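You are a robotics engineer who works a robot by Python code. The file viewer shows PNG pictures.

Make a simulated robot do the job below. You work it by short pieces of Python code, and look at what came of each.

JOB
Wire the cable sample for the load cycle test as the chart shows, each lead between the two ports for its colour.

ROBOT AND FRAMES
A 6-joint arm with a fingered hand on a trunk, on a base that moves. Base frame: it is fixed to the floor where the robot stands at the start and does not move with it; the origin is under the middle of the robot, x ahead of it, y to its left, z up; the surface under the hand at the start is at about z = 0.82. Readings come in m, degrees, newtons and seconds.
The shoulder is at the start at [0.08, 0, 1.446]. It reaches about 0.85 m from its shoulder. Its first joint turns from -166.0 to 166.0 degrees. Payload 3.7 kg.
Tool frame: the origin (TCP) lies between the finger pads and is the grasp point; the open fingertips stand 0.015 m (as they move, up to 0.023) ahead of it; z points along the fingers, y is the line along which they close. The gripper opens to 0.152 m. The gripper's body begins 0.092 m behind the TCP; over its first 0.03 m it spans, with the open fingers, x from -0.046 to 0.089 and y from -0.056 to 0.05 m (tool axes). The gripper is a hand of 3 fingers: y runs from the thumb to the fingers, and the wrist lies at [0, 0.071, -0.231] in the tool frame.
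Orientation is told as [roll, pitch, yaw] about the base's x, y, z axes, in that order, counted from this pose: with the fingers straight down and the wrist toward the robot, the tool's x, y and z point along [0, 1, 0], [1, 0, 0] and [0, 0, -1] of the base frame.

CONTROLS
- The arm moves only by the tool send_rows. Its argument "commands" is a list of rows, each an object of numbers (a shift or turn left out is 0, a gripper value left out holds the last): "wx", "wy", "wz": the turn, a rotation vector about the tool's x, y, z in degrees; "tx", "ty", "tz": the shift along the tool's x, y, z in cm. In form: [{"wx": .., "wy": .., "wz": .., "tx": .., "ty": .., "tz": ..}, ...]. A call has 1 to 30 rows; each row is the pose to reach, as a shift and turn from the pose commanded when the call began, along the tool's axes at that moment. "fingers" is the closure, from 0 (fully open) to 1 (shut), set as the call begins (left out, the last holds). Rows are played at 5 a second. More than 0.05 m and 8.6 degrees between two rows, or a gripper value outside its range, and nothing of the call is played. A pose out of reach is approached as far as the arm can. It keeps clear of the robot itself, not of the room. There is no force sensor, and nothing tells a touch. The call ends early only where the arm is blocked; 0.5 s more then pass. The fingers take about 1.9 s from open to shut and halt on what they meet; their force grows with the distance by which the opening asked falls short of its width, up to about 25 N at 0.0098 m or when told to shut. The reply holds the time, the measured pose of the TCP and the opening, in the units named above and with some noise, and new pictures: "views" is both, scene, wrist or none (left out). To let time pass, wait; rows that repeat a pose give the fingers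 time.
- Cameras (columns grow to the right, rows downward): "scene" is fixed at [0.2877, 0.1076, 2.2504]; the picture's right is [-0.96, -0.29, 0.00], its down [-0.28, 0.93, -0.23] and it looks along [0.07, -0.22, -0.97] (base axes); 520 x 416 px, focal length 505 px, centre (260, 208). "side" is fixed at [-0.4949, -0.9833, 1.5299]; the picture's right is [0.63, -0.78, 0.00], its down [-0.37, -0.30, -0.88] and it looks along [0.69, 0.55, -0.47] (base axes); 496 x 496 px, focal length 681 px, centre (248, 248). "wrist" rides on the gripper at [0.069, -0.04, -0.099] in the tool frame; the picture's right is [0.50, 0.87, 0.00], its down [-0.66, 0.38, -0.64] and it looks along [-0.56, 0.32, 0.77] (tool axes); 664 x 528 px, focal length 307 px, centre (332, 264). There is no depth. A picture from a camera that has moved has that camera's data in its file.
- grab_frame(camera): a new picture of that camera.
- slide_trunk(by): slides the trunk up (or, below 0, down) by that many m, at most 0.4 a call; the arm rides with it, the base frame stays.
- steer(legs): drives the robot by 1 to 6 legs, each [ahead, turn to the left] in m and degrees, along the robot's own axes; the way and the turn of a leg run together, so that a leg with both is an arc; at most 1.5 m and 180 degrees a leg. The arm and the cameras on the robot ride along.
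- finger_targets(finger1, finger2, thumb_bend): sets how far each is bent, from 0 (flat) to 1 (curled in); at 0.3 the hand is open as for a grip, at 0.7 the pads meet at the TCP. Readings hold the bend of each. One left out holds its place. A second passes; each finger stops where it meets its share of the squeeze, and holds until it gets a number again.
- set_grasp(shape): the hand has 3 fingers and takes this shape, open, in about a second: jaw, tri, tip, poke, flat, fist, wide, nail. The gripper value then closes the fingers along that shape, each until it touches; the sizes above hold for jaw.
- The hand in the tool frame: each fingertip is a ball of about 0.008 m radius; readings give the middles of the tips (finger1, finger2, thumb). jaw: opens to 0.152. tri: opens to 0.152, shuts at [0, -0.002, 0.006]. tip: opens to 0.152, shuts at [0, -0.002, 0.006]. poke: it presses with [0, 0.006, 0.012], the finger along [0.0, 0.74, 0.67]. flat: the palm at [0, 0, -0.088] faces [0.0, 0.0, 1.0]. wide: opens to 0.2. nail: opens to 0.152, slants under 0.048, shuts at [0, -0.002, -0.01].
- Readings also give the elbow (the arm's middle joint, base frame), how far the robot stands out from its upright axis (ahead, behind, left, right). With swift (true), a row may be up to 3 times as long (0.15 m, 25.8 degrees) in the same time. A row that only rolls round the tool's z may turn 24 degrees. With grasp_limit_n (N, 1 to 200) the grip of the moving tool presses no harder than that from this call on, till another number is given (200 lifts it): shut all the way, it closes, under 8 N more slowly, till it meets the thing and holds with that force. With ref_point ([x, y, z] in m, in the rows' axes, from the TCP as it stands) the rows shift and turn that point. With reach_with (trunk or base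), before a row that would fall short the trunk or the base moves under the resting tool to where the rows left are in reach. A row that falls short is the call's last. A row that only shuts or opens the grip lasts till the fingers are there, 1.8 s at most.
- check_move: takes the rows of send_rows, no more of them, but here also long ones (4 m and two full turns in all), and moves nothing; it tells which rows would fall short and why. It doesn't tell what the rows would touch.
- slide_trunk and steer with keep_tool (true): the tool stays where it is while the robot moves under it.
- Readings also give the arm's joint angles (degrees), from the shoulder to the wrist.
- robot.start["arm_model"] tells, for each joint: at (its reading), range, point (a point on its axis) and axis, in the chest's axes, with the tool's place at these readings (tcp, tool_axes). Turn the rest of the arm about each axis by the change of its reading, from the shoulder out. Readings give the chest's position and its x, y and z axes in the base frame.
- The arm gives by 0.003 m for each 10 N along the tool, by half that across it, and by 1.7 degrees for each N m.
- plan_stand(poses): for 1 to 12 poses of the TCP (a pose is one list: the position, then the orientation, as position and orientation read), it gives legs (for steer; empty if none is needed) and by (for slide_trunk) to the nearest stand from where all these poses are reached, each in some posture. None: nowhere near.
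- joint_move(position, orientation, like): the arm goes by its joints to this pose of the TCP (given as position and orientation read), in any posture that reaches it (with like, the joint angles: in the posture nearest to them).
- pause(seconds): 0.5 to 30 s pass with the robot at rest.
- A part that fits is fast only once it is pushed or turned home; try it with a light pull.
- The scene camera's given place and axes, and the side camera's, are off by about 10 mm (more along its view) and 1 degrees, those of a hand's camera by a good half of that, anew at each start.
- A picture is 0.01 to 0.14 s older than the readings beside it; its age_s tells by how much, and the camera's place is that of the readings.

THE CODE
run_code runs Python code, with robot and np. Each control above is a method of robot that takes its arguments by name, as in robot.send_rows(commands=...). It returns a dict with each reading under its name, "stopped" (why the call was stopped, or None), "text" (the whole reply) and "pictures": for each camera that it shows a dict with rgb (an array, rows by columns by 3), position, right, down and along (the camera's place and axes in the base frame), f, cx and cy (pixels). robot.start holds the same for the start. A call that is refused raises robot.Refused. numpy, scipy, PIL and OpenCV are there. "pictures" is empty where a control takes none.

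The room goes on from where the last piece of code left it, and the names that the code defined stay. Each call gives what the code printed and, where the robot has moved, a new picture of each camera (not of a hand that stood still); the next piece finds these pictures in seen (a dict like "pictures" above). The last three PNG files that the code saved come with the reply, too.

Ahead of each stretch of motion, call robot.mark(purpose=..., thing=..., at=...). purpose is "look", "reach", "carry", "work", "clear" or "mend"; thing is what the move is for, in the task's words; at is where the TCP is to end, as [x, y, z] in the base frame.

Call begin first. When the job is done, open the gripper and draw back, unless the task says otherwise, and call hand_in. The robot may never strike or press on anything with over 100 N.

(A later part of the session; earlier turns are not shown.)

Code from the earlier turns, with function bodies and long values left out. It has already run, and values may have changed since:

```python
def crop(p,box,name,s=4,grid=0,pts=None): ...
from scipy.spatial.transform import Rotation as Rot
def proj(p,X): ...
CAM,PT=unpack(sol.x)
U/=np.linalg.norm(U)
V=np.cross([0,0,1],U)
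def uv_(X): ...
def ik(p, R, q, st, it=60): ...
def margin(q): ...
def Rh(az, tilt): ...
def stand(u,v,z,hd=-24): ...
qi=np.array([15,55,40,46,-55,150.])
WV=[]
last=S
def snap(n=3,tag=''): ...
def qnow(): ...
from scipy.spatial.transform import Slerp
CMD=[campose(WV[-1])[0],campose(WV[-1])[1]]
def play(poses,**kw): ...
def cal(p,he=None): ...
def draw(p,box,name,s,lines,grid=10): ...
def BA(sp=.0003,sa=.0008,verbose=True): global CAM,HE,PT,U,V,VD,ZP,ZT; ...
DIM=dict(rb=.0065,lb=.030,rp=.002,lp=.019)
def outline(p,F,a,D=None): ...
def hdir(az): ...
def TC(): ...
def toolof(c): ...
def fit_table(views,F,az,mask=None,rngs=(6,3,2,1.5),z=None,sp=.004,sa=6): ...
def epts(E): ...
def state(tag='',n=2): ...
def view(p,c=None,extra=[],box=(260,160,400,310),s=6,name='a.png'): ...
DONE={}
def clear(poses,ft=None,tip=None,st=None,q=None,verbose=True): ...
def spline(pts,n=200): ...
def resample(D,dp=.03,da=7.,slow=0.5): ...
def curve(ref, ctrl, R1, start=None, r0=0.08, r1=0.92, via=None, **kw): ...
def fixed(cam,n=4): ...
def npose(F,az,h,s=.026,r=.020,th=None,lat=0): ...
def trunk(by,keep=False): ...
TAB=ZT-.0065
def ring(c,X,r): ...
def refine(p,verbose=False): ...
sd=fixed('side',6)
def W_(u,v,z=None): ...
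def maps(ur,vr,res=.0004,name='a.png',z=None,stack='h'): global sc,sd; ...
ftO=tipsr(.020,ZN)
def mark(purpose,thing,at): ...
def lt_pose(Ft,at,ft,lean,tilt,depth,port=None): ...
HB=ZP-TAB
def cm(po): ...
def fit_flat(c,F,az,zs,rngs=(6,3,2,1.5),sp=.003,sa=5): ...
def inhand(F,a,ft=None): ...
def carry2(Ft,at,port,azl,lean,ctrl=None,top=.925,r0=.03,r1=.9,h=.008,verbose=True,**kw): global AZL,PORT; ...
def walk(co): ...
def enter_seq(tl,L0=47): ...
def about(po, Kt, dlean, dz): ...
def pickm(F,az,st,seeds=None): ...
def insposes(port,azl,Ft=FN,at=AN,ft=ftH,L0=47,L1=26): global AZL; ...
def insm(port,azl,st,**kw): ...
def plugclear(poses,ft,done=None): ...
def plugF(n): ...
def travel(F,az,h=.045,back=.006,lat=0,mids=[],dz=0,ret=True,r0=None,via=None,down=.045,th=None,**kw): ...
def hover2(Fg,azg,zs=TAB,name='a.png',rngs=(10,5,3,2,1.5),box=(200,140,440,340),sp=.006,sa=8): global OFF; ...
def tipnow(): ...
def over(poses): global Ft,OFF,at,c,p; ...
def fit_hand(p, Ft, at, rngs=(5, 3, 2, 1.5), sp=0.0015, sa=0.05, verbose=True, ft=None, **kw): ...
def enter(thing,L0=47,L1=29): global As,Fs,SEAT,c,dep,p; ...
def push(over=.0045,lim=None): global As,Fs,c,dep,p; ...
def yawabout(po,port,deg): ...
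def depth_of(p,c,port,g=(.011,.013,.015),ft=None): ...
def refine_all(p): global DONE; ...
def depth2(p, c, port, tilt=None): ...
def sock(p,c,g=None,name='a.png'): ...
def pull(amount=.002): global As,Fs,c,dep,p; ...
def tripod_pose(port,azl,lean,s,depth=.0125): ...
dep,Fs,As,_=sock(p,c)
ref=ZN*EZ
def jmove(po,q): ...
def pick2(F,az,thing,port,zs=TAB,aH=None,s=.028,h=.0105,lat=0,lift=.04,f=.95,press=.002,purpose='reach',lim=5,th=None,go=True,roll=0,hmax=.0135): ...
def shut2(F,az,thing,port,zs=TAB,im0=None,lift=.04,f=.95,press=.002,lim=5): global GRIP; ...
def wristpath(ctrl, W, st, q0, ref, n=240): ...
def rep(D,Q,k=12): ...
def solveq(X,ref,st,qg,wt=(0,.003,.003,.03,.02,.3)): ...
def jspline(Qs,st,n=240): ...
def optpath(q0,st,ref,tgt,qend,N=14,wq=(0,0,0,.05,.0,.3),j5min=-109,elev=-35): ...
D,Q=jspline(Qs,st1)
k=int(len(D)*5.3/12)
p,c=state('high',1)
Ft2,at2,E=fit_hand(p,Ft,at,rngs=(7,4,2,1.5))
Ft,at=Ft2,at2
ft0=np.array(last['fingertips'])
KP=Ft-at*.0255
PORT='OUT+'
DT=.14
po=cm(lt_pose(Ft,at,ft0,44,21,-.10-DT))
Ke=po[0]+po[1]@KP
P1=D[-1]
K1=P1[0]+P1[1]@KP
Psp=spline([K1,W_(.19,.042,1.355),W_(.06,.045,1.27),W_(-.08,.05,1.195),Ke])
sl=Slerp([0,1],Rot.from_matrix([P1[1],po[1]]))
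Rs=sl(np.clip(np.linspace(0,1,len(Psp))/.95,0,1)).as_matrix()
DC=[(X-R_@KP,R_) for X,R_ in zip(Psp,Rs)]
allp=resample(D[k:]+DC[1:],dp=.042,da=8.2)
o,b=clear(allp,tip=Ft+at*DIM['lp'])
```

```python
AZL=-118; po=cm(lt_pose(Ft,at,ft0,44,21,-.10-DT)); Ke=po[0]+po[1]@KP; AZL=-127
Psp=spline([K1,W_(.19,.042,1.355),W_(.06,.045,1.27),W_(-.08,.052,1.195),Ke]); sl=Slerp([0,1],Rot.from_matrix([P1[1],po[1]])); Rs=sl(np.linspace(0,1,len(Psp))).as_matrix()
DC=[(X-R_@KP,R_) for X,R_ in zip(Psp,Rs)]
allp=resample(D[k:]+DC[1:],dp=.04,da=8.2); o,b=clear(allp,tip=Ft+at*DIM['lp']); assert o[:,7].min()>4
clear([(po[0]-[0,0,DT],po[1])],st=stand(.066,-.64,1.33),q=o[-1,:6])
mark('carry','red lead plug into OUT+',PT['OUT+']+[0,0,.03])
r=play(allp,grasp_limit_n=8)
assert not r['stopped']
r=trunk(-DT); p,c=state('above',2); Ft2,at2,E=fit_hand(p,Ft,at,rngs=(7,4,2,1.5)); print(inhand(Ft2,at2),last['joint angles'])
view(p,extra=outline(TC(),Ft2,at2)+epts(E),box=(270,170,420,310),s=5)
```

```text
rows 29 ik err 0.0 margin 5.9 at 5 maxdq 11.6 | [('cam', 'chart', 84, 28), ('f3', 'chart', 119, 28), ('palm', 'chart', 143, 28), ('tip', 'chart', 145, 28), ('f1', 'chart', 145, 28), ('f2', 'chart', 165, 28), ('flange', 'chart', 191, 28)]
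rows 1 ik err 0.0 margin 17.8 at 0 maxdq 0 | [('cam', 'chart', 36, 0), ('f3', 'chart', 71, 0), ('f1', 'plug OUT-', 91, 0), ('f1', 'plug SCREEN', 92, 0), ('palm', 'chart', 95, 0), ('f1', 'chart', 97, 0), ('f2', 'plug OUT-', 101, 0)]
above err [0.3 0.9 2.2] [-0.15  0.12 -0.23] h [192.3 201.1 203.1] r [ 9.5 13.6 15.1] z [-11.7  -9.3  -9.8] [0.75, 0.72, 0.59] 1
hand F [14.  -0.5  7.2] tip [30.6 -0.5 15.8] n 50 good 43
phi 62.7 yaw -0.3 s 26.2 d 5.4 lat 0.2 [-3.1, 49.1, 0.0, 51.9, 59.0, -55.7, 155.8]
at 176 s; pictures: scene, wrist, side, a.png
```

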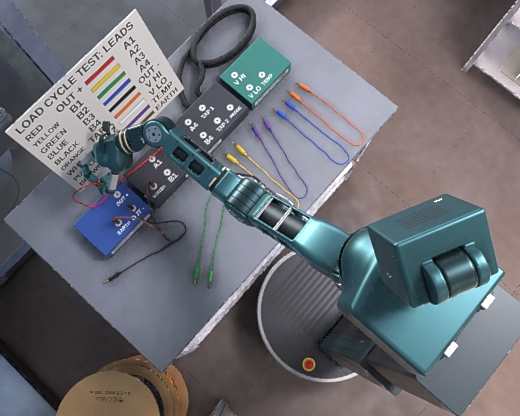

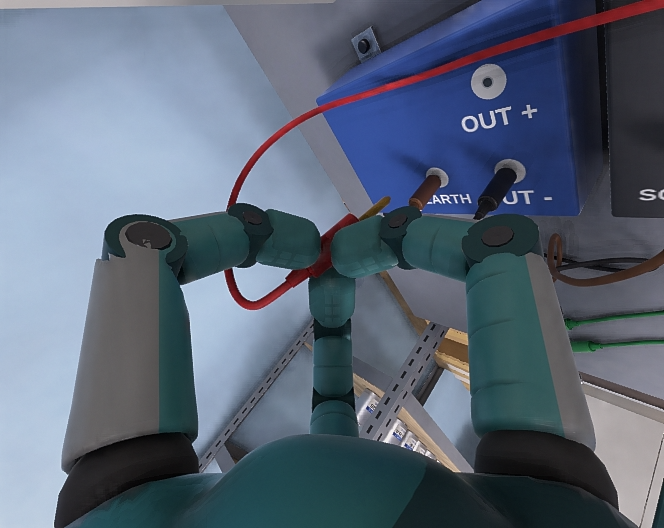

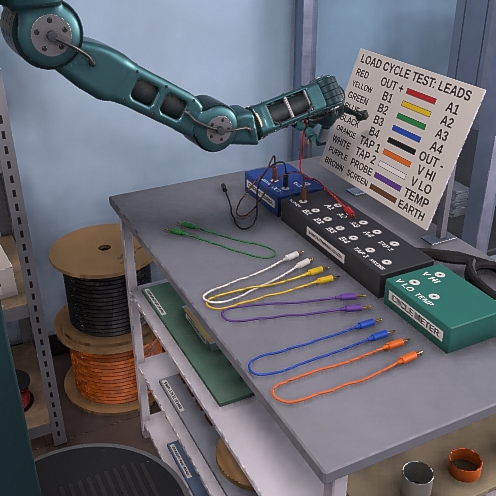

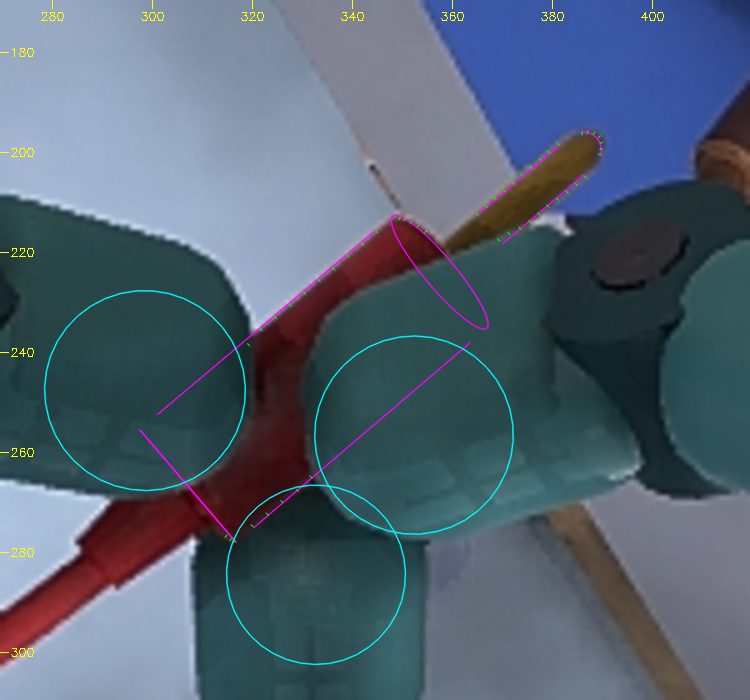

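```python
Ft,at=Ft2,at2
cs=fixed('side',5); cc=fixed('scene',5)
crop(cs,(260,100,400,240),'b.png',7,10); crop(cc,(60,120,200,240),'c.png',7,10)
crop(p,(200,0,664,330),'a.png',2,20)
```

```text
at 176 s; pictures: b.png, c.png, a.png
```

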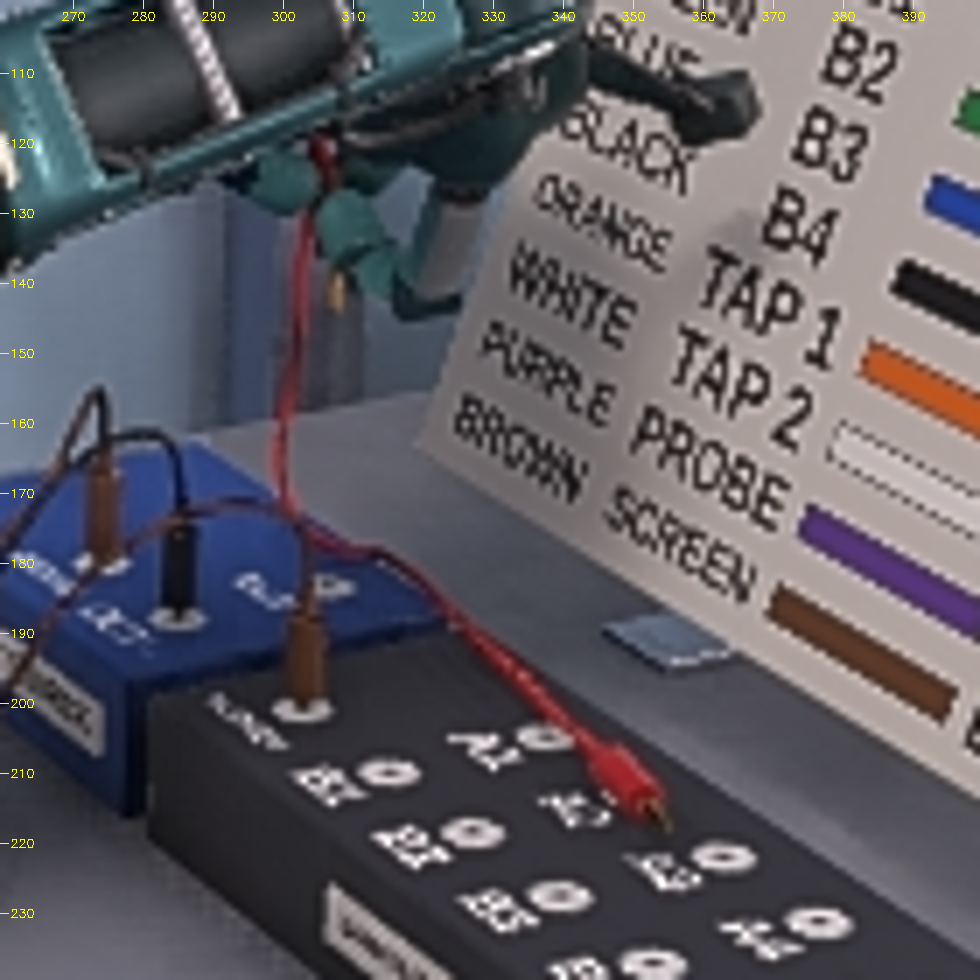

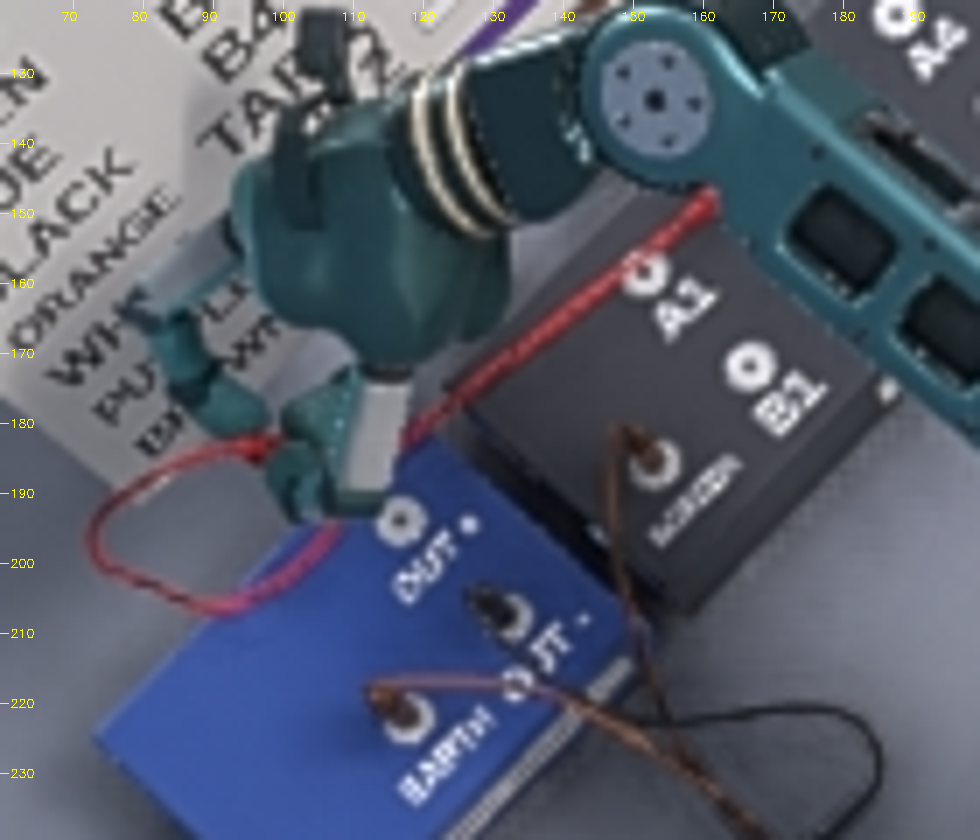

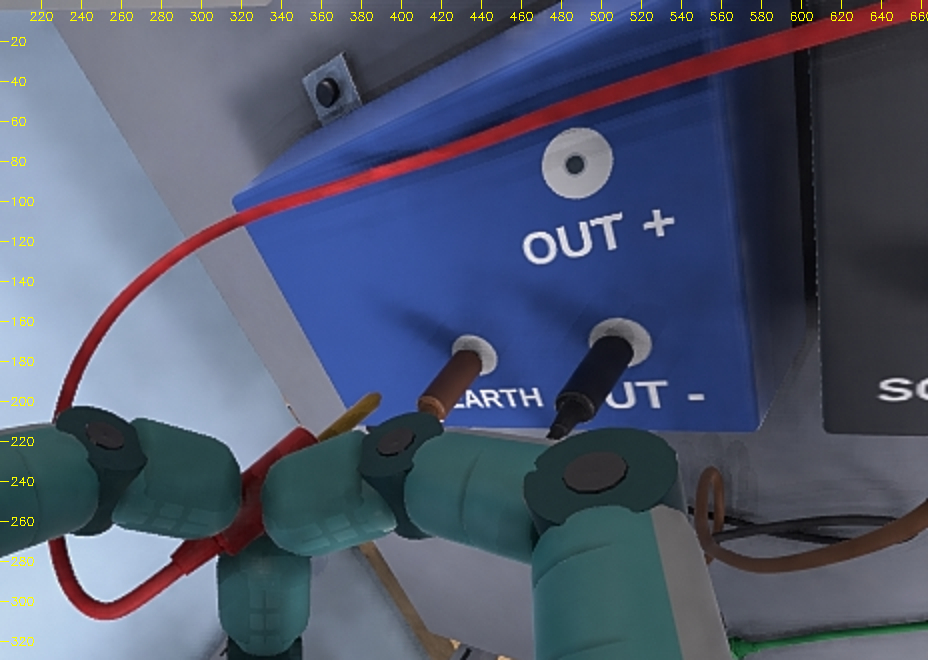

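```python
OFF=np.array([.0004,.0012,.0012]); ft0=np.array(last['fingertips']); phi=np.degrees(np.arccos(at[2])); AZL=-127
po=cm(lt_pose(Ft,at,ft0,44,phi-44,-.006)); tip=Ft+at*DIM['lp']; X=po[0]+po[1]@tip
poses=curve(tip,[X+[0,0,.035]-V*.004,X],po[1],r0=0,r1=.7,dp=.025); o,b=clear(poses,tip=tip); print(plugclear(poses,ft0))
assert b[('cam','chart')][0]>.012
mark('carry','red lead plug into OUT+',poses[-1][0])
over(poses)
```

```text
rows 5 ik err 0.0 margin 14.7 at 2 maxdq 4.9 | [('tip', 'box', 3, 4), ('f1', 'box', 17, 4), ('cam', 'chart', 21, 4), ('f2', 'plug OUT-', 29, 4), ('f1', 'plug SCREEN', 33, 4), ('f2', 'plug EARTH', 37, 4), ('f3', 'chart', 37, 4)]
(25, 'f2', 'OUT-', 4)
over err [-0.9  0.1  1.6] [ 0.07  0.18 -0.25] h [ 94.9 105.8 106.2] r [11.  13.6 14.5] z [-11.   -9.3  -9.1] [0.74, 0.73, 0.59] 1
hand F [13.4 -0.3  8.9] tip [29.5 -0.2 18.3] n 50 good 43
tip-hole mm [-0.2  1.1  5.3] axis [-0.168 -0.209 -0.963] [('OUT+', 57)] [0.2 1.2 0.9]
phi 59.5 yaw 0.2 s 26.6 d 5.3 lat -0.1
at 178 s; pictures: scene, wrist, side, a.png
```

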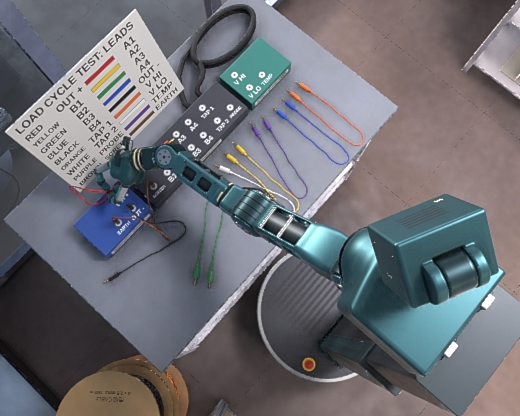

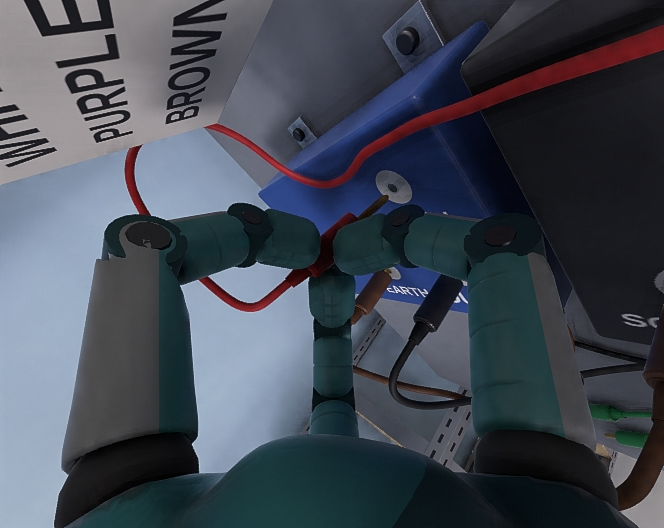

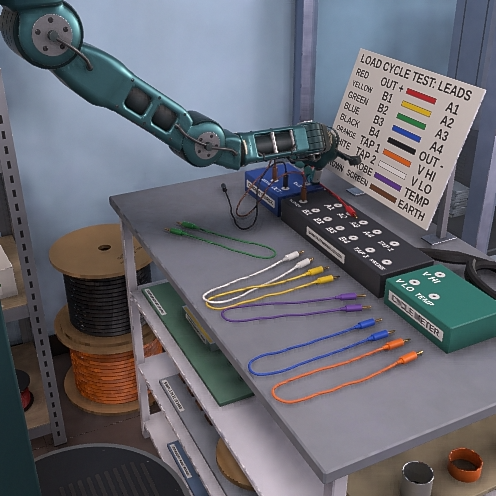

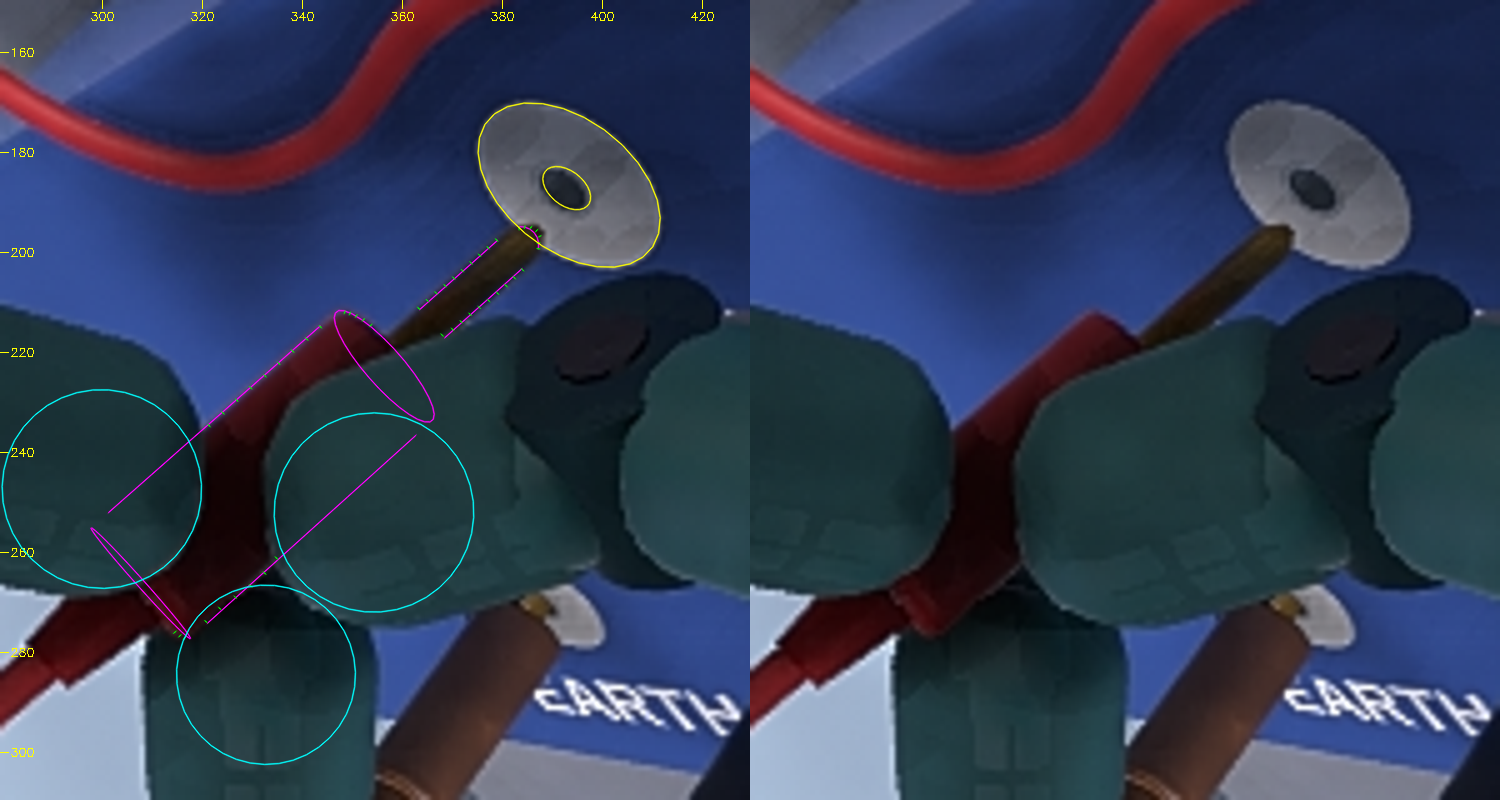

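```python
for w in WV[-40:]:
    if w['tag'] in ('over','in','around','up','above'):
        c_=refine_all(w); c0_=cal(w); print(w['tag'],round(w['r']['time']),len(c_['used']),((toolof(c_)[0]-toolof(c0_)[0])*1000).round(1),(c_['sd'][:3]*1000).round(1))
c2=refine_all(p); print(c2['used'])
for cx in (cal(p),c,c2):
    a_,R=toolof(cx); print(((a_+R@(Ft+at*DIM['lp'])-PT[PORT])*1000).round(1))
cs=fixed('side',6); q=proj(cs,PT[PORT])[0]; a_,R=toolof(c2)
draw(cs,(q[0]-20,q[1]-25,q[0]+20,q[1]+8),'b.png',22,outline(cs,a_+R@Ft,R@at)+[(ring(cs,PT[PORT],.0095),(255,255,0))])
```

```text
over 91 6 [-0.5  0.1 -0.1] [0.1 0.  0.1]
in 93 6 [-0.2 -0.2  0.6] [0.1 0.1 0.1]
over 104 6 [-0.7  0.7  1.8] [0.1 0.1 0.1]
in 106 5 [-0.4 -0.4  1. ] [0.1 0.1 0.1]
over 123 4 [-0.8 -0.6  0.1] [0.1 0.1 0.1]
over 123 4 [-0.8 -0.6  0.1] [0.1 0.1 0.1]
up 125 2 [0.2 0.2 0.9] [0.3 0.3 0.4]
over 126 4 [-0.1  0.6  0.5] [0.1 0.1 0.1]
in 129 4 [ 0.6 -0.1  0.8] [0.3 0.1 0.1]
around 136 5 [0.5 0.3 0.3] [0.1 0.1 0.1]
above 176 3 [ 0.4 -0.5  0.1] [0.3 0.2 0.3]
over 178 2 [-1.   0.8  0.3] [0.2 0.4 0.4]
[('OUT+', 57), ('EARTH', 28)]
[0.8 0.3 4.9]
[-0.2  1.1  5.3]
[-0.2  1.1  5.3]
at 178 s; pictures: b.png
```

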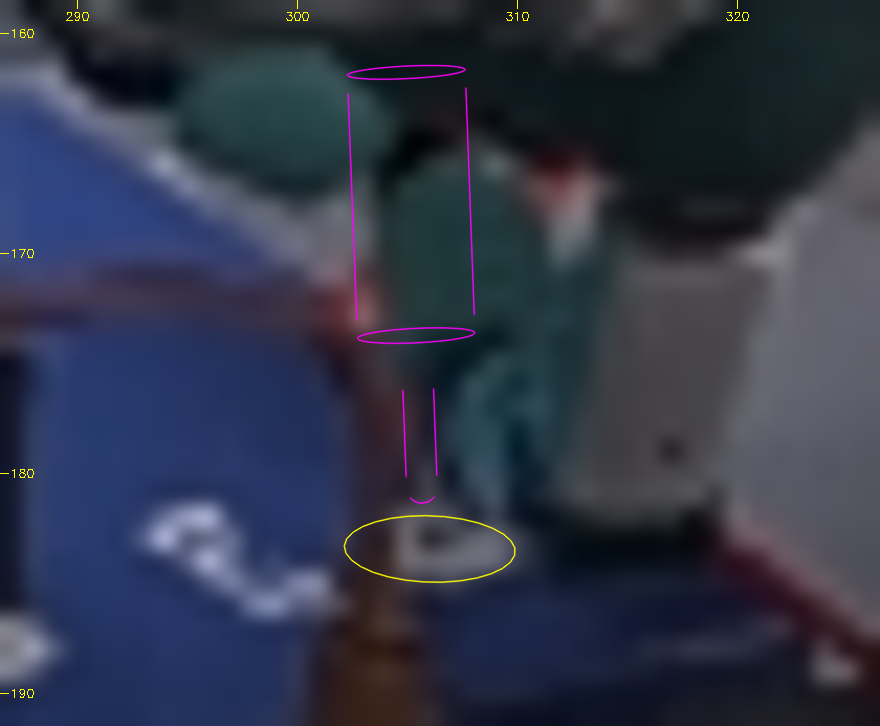

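```python
_refine0=refine
def state(tag='',n=2):
    p=snap(n,tag); c=refine_all(p); a,R=toolof(c); ft=np.array(last['fingertips'])
    print(tag,'err',((a-CMD[0])*1000).round(1),np.degrees(Rot.from_matrix(R@CMD[1].T).as_rotvec()).round(2),'h',(((ft@R.T+a)[:,2]-TAB)*1000).round(1),'r',(np.hypot(ft[:,0],ft[:,1])*1000).round(1),'z',(ft[:,2]*1000).round(1),len(c['used']))
    return p,c
def push(over=.0065,lim=18,f=.97):
    global p,c,dep,Fs,As
    D_=.0142-dep+over-max(0,(toolof(c)[0]-CMD[0]-OFF)[2]); n=int(np.ceil(D_/.004))
    poses=[(CMD[0]-[0,0,.0005],CMD[1])]+[(CMD[0]-[0,0,D_*k/n],CMD[1]) for k in range(1,n+1)]
    r=play(poses,fingers=f,grasp_limit_n=lim); p,c=state('push',2); print('lag',((toolof(c)[0]-CMD[0]-OFF)*1000).round(1)); dep,Fs,As,_=sock(p,c)
enter('red lead plug into OUT+',L0=44,L1=25)
```

```text
rows 9 ik err 0.0 margin 9.5 at 7 maxdq 8.0 | [('f1', 'box', 8, 3), ('f2', 'plug OUT-', 14, 8), ('cam', 'chart', 18, 2), ('f2', 'box', 21, 8), ('f3', 'box', 21, 8), ('f1', 'plug SCREEN', 28, 5), ('f3', 'chart', 32, 8)]
(14, 'f2', 'OUT-', 5)
in err [0.1 0.7 2.2] [ 0.2   0.12 -0.17] h [91.2 96.8 97.4] r [11.  13.6 14.5] z [-11.   -9.3  -9.1] 3
DEPTH 5.3 front,rear [(5.2, 9), (6.5, 3)] | phi 25.7 yaw 2.0 s 28.0 d 4.1 lat -0.3
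at 180 s; pictures: scene, wrist, side, a.png
```

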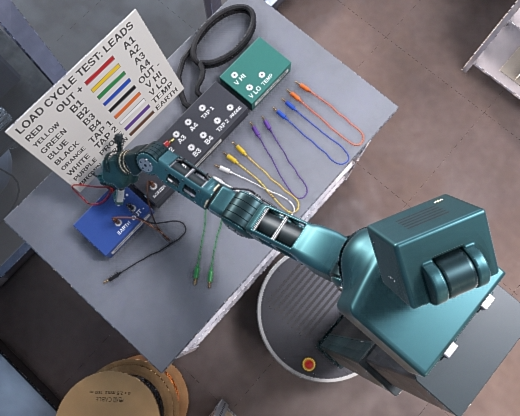

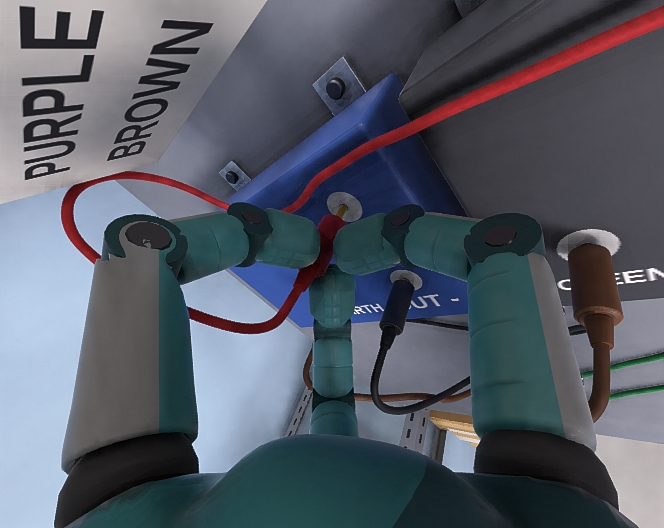

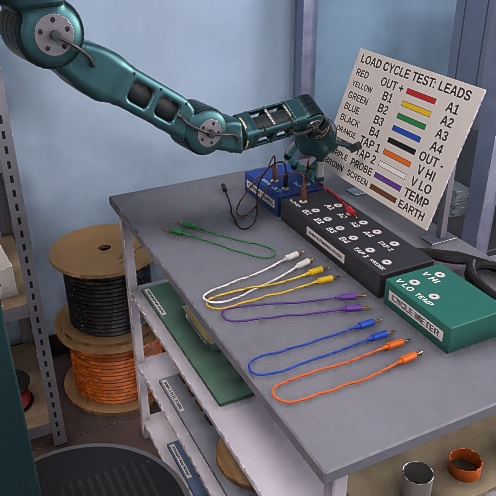

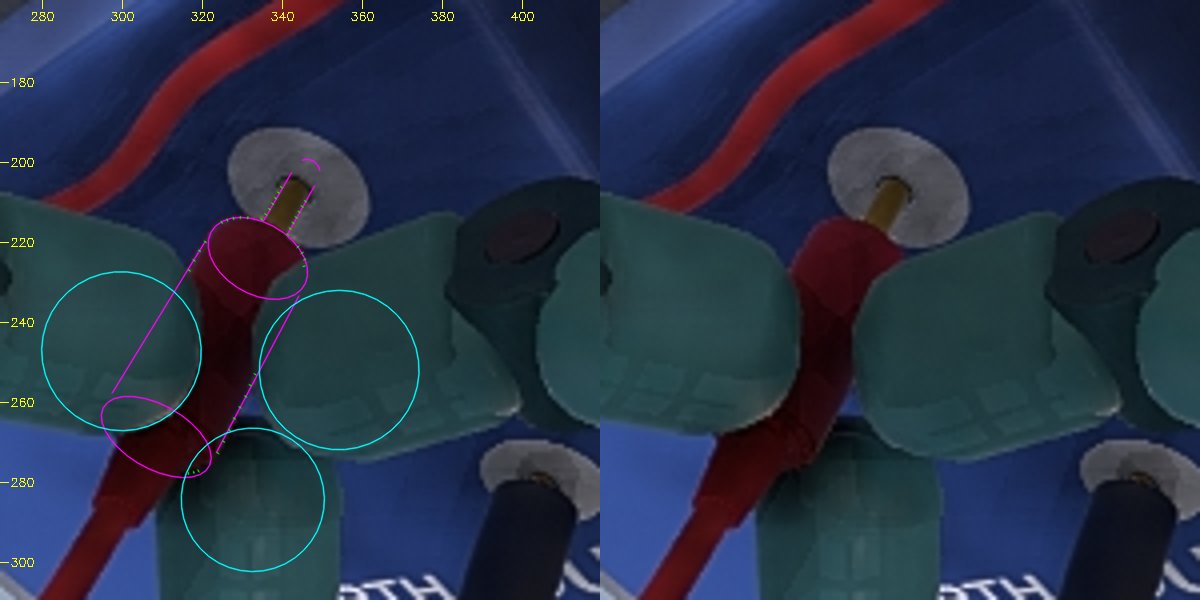

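```python
push()
```

```text
push err [0.4 1.4 7. ] [ 0.07 -0.36 -0.3 ] h [88.9 87.8 87.9] r [ 3.1 13.7 13. ] z [-15.8 -10.1  -9.7] 2
lag [1.2 1.4 5.5]
DEPTH 13.3 front,rear [(13.3, 10), (14.7, 4)] | phi 25.4 yaw 2.2 s 26.7 d 3.4 lat -0.8
at 181 s; pictures: scene, wrist, side, a.png
```

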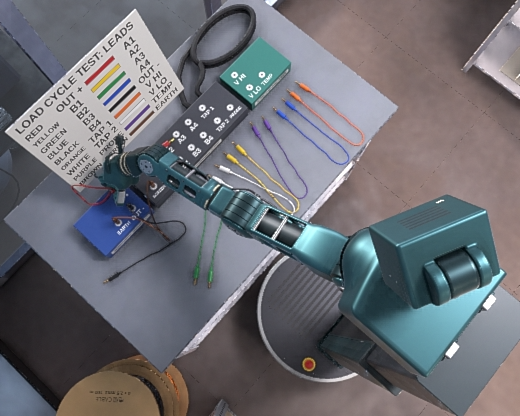

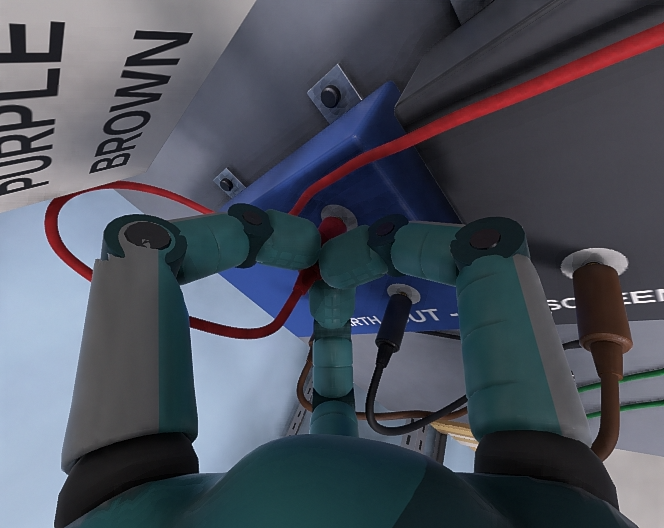

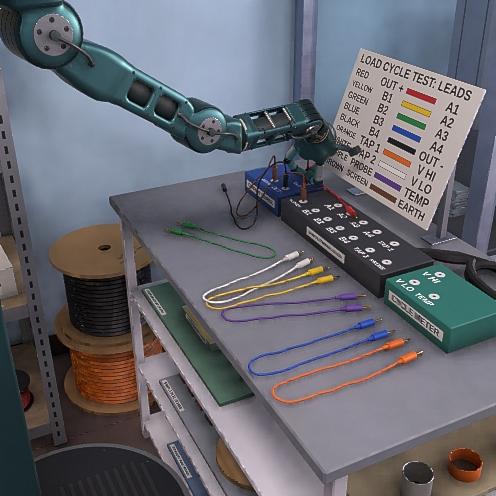

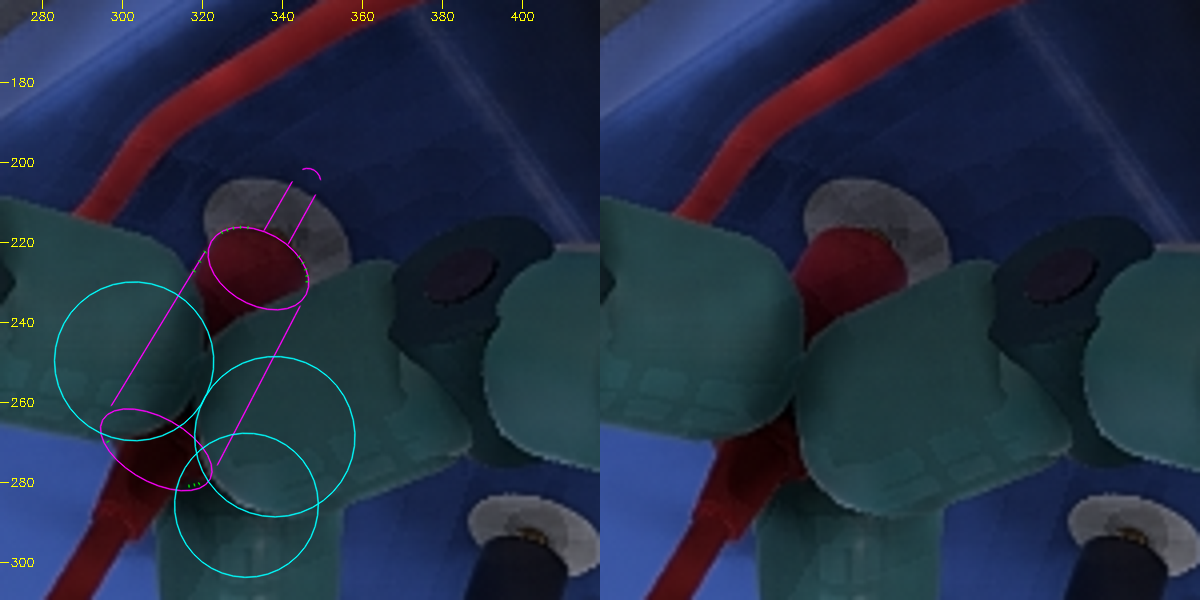

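```python
def pull(amount=.002,extra=0):
    global p,c,dep,Fs,As
    lag=toolof(c)[0]-CMD[0]-OFF; po0=(CMD[0].copy(),CMD[1].copy())
    pre=[(po0[0]-[0,0,extra],po0[1])]*2 if extra else []
    r=play(pre+[(po0[0]+lag*.55,po0[1]),(po0[0]+lag*[.8,.8,1]+[0,0,amount+.0005],po0[1])]); p,c=state('pull',2); print('lag',((toolof(c)[0]-CMD[0]-OFF)*1000).round(1)); dep,Fs,As,_=sock(p,c)
pull(extra=.002)
print([(n,depth2(p,c,n)[:2]) for n in ('SCREEN','OUT-')])
```

```text
pull err [-0.6  0.3 -0.8] [-0.03  0.29 -0.22] h [88.3 87.2 87.9] r [ 4.3 13.5 13. ] z [-15.4  -9.3  -9.7] 2
lag [ 0.3  0.2 -2.3]
DEPTH 13.6 front,rear [(13.5, 10), (14.9, 3)] | phi 25.9 yaw 3.0 s 26.7 d 3.8 lat -1.4
[('SCREEN', (np.float64(14.1), [(np.float64(14.1), 10), (np.float64(15.1), 6)])), ('OUT-', (np.float64(13.9), [(np.float64(13.8), 10), (np.float64(14.7), 6)]))]
at 182 s; pictures: scene, wrist, side, a.png
```

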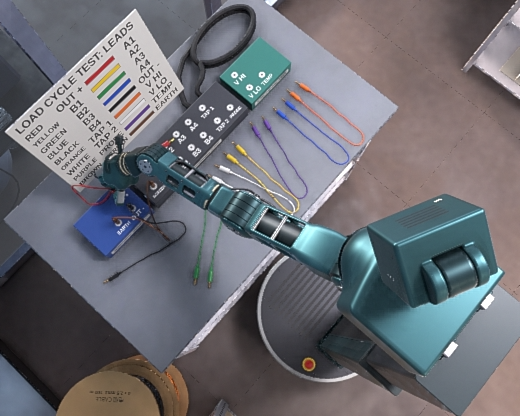

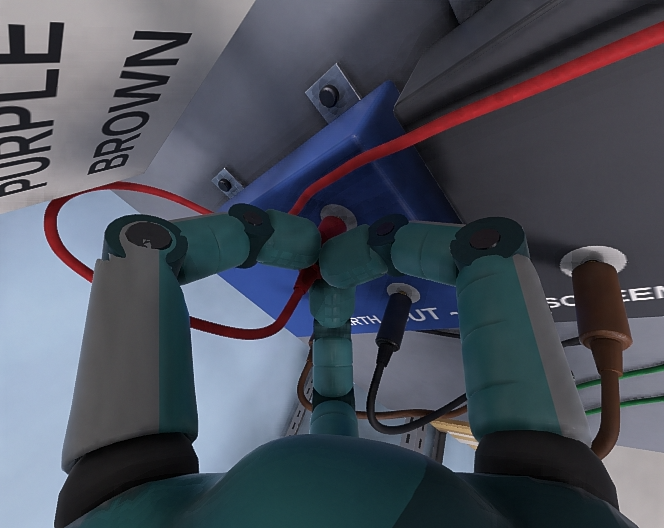

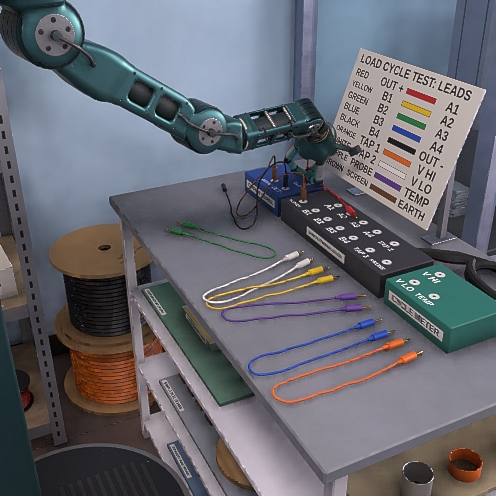

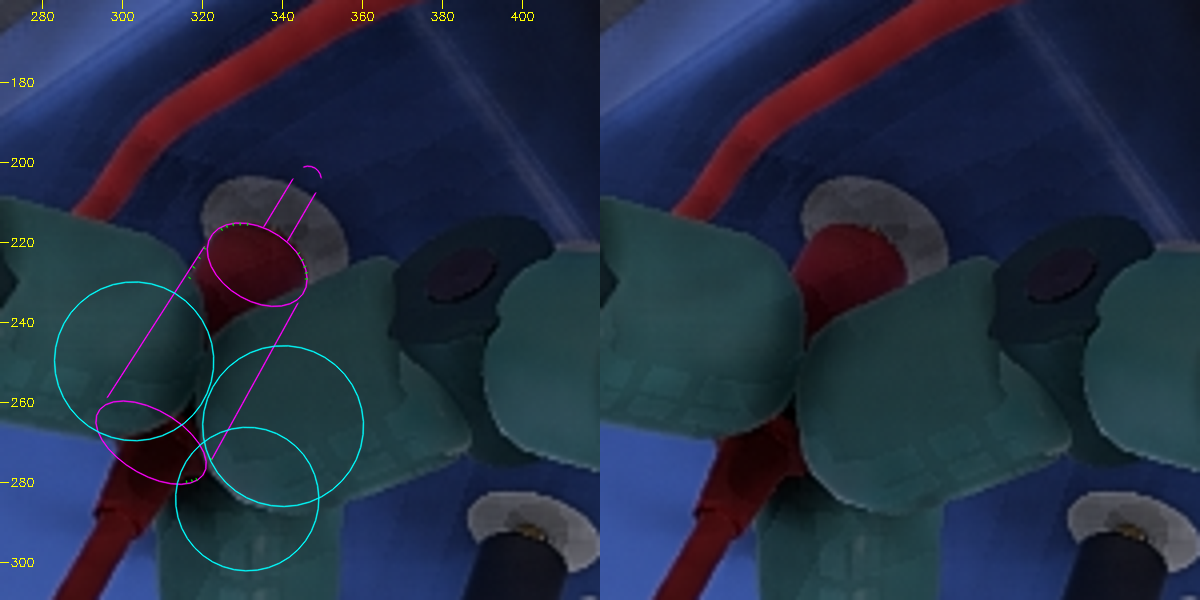

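```python
DONE['OUT+']='red'
maps((-.06,.14),(-.03,.11),res=.00025,z=ZP+.0062)
Fg=W_(.057,.06,ZP+.0062)
Fg,azg,s_,E=fit_table([sd],Fg,-125,rngs=(4,3,2,1.5),z=ZP+.0062,sp=.008,sa=15); print(uv_(Fg),azg,len(E[0]))
q=proj(sd,Fg)[0]; draw(sd,(q[0]-25,q[1]-20,q[0]+20,q[1]+15),'b.png',16,outline(sd,Fg,hdir(azg))+epts(E))
for hd in (-24,):
    for aH in (-135,-125,-115):
        g=npose(Fg,aH,HB+.0105,s=.028); print(aH,end=' '); clear([npose(Fg,aH,HB+.045,s=.028),g],ft=ftO,q=qnow()); print(plugclear([g],ftO))
```

```text
[0.0664 0.0577] -125.49069110012677 75
-135 rows 2 ik err 49.6 margin -8.2 at 1 maxdq 2.9 | [('f3', 'chart', -4, 1), ('f2', 'box', -2, 1), ('f3', 'box', -1, 1), ('cam', 'chart', 5, 1), ('f1', 'box', 18, 1), ('palm', 'chart', 28, 1), ('f2', 'plug SCREEN', 33, 1)]
(33, 'f2', 'SCREEN', 0)
-125 rows 2 ik err 27.3 margin 1.4 at 1 maxdq 3.0 | [('f2', 'box', -2, 1), ('f3', 'box', -1, 1), ('f3', 'chart', 3, 1), ('cam', 'chart', 8, 1), ('f1', 'box', 18, 1), ('f2', 'plug SCREEN', 31, 1), ('palm', 'chart', 40, 1)]
(31, 'f2', 'SCREEN', 0)
-115 rows 2 ik err 5.8 margin 0.5 at 1 maxdq 29.1 | [('f2', 'box', -2, 1), ('f3', 'box', -1, 1), ('cam', 'chart', 13, 1), ('f3', 'chart', 13, 1), ('f1', 'box', 18, 1), ('f2', 'plug SCREEN', 34, 1), ('palm', 'plug SCREEN', 44, 1)]
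(34, 'f2', 'SCREEN', 0)
at 182 s; pictures: a.png, b.png
```

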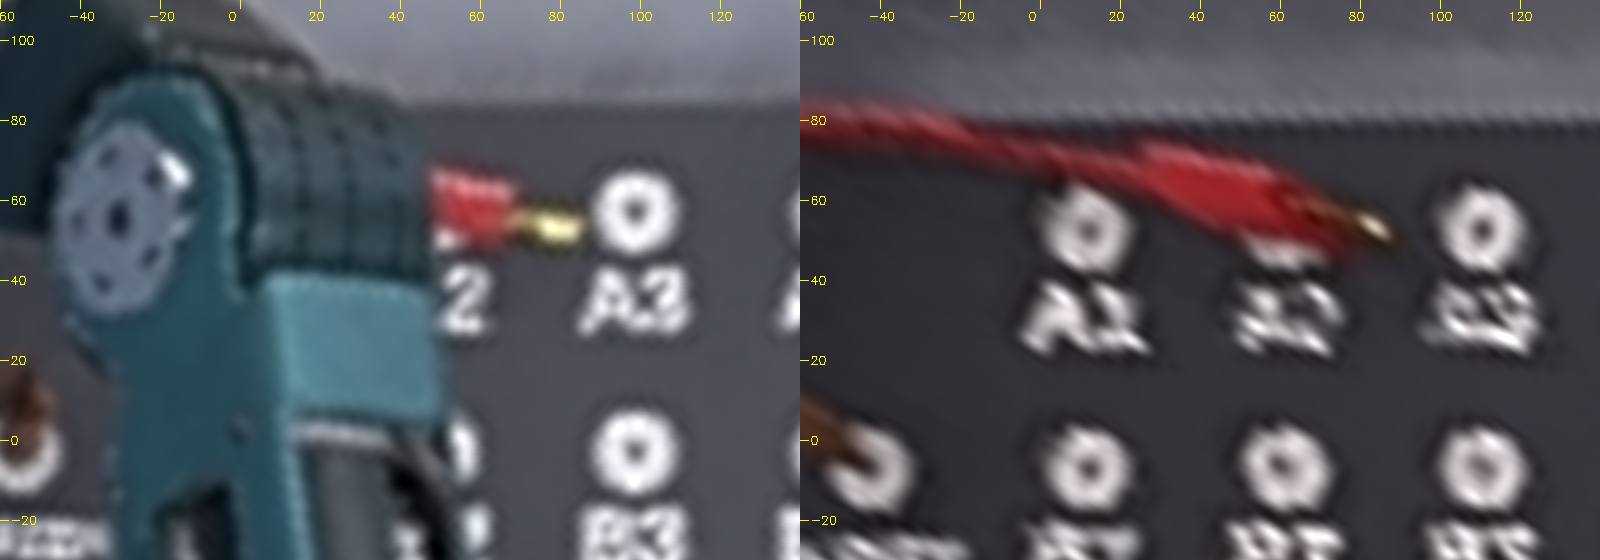

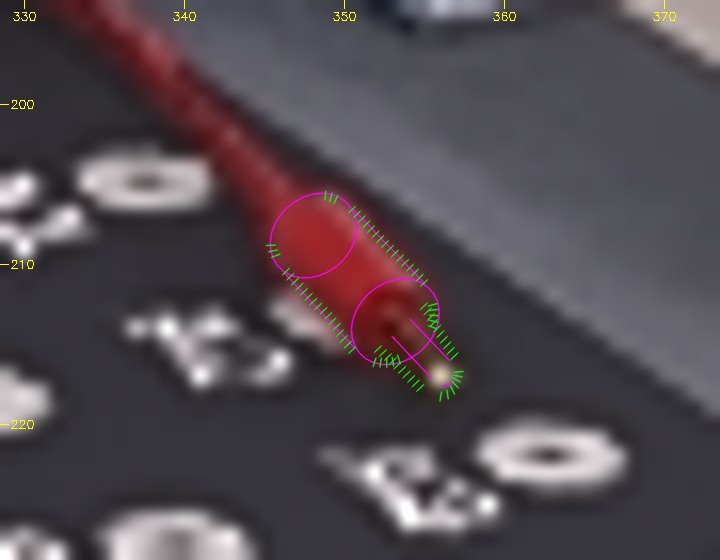

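```python
for aH in (-124,-118,-112):
  for th in (34,28):
    row=[]
    for z in (1.15,1.2,1.25,1.29):
        st=stand(.066,-.64,z); q=np.array([-10,55,45,-10,-60,150.]); m=[]
        for h_ in (.04,.009):
            FH=Fg-hdir(-124)*.028+hdir(aH)*.028; q,e=ik(*npose(FH,aH,HB+h_,s=.028,th=th),q,st); m.append(min(margin(q),q[2]-8) if e<1e-4 else -99)
        row.append((z,int(min(m)),int(q[2]),int(q[5])))
    o,b=clear([npose(FH,aH,HB+.01,s=.028,th=th)],ft=ftO,st=stand(.066,-.64,1.2),q=q,verbose=False)
    print(aH,th,row,{k[0]:round(v[0]*1000) for k,v in b.items() if k[1]=='chart' and v[0]<.03})
print([(a,[int(insm('A1',a,stand(.066,-.64,z),L0=44,L1=25)) for z in (1.2,1.25,1.29,1.33,1.36)]) for a in (-122,-126,-130,-134,-138)])
```

```text
-124 34 [(1.15, 11, 39, 160), (1.2, 8, 32, 163), (1.25, -99, 26, 166), (1.29, -99, 16, 170)] {'f3': 4, 'cam': 8}
-124 28 [(1.15, 12, 45, 159), (1.2, 10, 40, 161), (1.25, 7, 30, 164), (1.29, -99, 13, 169)] {'f3': 6, 'cam': 10}
-118 34 [(1.15, 18, 47, 153), (1.2, 16, 42, 155), (1.25, 12, 31, 159), (1.29, -99, 21, 162)] {'f3': 7, 'cam': 8}
-118 28 [(1.15, 19, 50, 152), (1.2, 17, 46, 154), (1.25, 15, 38, 156), (1.29, 12, 25, 159)] {'f3': 9, 'cam': 9}
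-112 34 [(1.15, 25, 53, 146), (1.2, 23, 48, 148), (1.25, 21, 40, 150), (1.29, 17, 28, 154)] {'f3': 11, 'cam': 9}
-112 28 [(1.15, 25, 55, 146), (1.2, 24, 51, 147), (1.25, 22, 44, 149), (1.29, 21, 34, 150)] {'f3': 12, 'cam': 9}
[(-122, [4, 9, 13, -99, -99]), (-126, [0, 4, 8, 13, -99]), (-130, [0, 0, 3, 8, -99]), (-134, [-5, -2, -1, 2, 6]), (-138, [-10, -3, -3, -3, 0])]
at 182 s; pictures: none, as the robot has not moved
```

```python
OFF=np.array([-.0003,.0005,.001]); aH=-120.
FH=Fg-hdir(azg)*.028+hdir(aH)*.028
hold=[(CMD[0]-[0,0,.002],CMD[1])]
t0=CMD[0]+CMD[1]@ref
poses=hold+travel(FH+hdir(aH)*.003-V*.002,aH,h=HB+.036,dz=.09,th=31,down=0,mids=[t0+U*.07+[0,0,.09]-V*.004],r0=.2)
o,b=clear(poses,ft=ftO); print(plugclear(poses[3:],ftO))
clear([(poses[-1][0]-[0,0,.09],poses[-1][1])],ft=ftO,st=stand(.066,-.64,1.24),q=o[-1,:6])
assert o[:,7].min()>3 and o[:,6].max()<.1
mark('reach','red lead, second plug',npose(FH,aH,HB+.0105)[0])
r=play(poses,fingers=.84,grasp_limit_n=200); assert not r['stopped']
r=trunk(-.09)
F,az,p,c=hover2(Fg,azg,zs=ZP-.0004)
```

```text
rows 11 ik err 0.0 margin -0.2 at 4 maxdq 8.8 | [('f2', 'plug OUT+', 3, 0), ('f3', 'plug OUT+', 4, 0), ('f1', 'box', 5, 0), ('f2', 'plug OUT-', 13, 0), ('f1', 'plug OUT+', 13, 0), ('cam', 'chart', 21, 0), ('f2', 'box', 22, 0)]
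(31, 'f2', 'OUT+', 0)
rows 1 ik err 0.0 margin 13.9 at 0 maxdq 0 | [('f3', 'chart', 16, 0), ('cam', 'chart', 18, 0), ('f2', 'box', 24, 0), ('f3', 'box', 24, 0), ('f2', 'plug SCREEN', 38, 0), ('f1', 'box', 41, 0), ('palm', 'chart', 55, 0)]
Traceback (most recent call last):
  File "code144", line 9, in <module>
    assert o[:,7].min()>3 and o[:,6].max()<.1
           ^^^^^^^^^^^^^^^^^^^^^^^^^^^^^^^^^^
AssertionError
at 182 s; pictures: none, as the robot has not moved
```

```python
poses=hold+travel(FH+hdir(aH)*.003-V*.002,aH,h=HB+.036,dz=.09,th=31,down=0,mids=[t0+U*.07+[0,0,.09]-V*.004],r0=.08,via=[Rh(-112,0)])
o,b=clear(poses,ft=ftO); print(plugclear(poses[3:],ftO),o[:,5].round(0))
assert o[:,7].min()>3 and o[:,6].max()<.1
mark('reach','red lead, second plug',npose(FH,aH,HB+.0105)[0])
r=play(poses,fingers=.84,grasp_limit_n=200); assert not r['stopped']
r=trunk(-.09)
F,az,p,c=hover2(Fg,azg,zs=ZP-.0004)
```

```text
rows 11 ik err 0.0 margin 7.4 at 2 maxdq 8.1 | [('f2', 'plug OUT+', 3, 0), ('f3', 'plug OUT+', 4, 0), ('f1', 'box', 5, 0), ('f2', 'plug OUT-', 13, 0), ('f1', 'plug OUT+', 13, 0), ('cam', 'chart', 21, 0), ('f2', 'box', 22, 0)]
(26, 'f3', 'OUT+', 0) [161. 164. 165. 163. 161. 161. 163. 163. 162. 160. 158.]
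hover err [0.3 0.3 2. ] [ 0.03  0.14 -0.03] h [108.1  92.3  92.1] r [20.8 19.8 19.8] z [-10.  -10.   -9.8] 11
plug [ 0.6928 -0.2987  0.8821] [0.0659 0.0565] -126.4 n 57 good 58 moved [-0.9  0.9 -0.1]
at 187 s; pictures: scene, wrist, side, a.png
```

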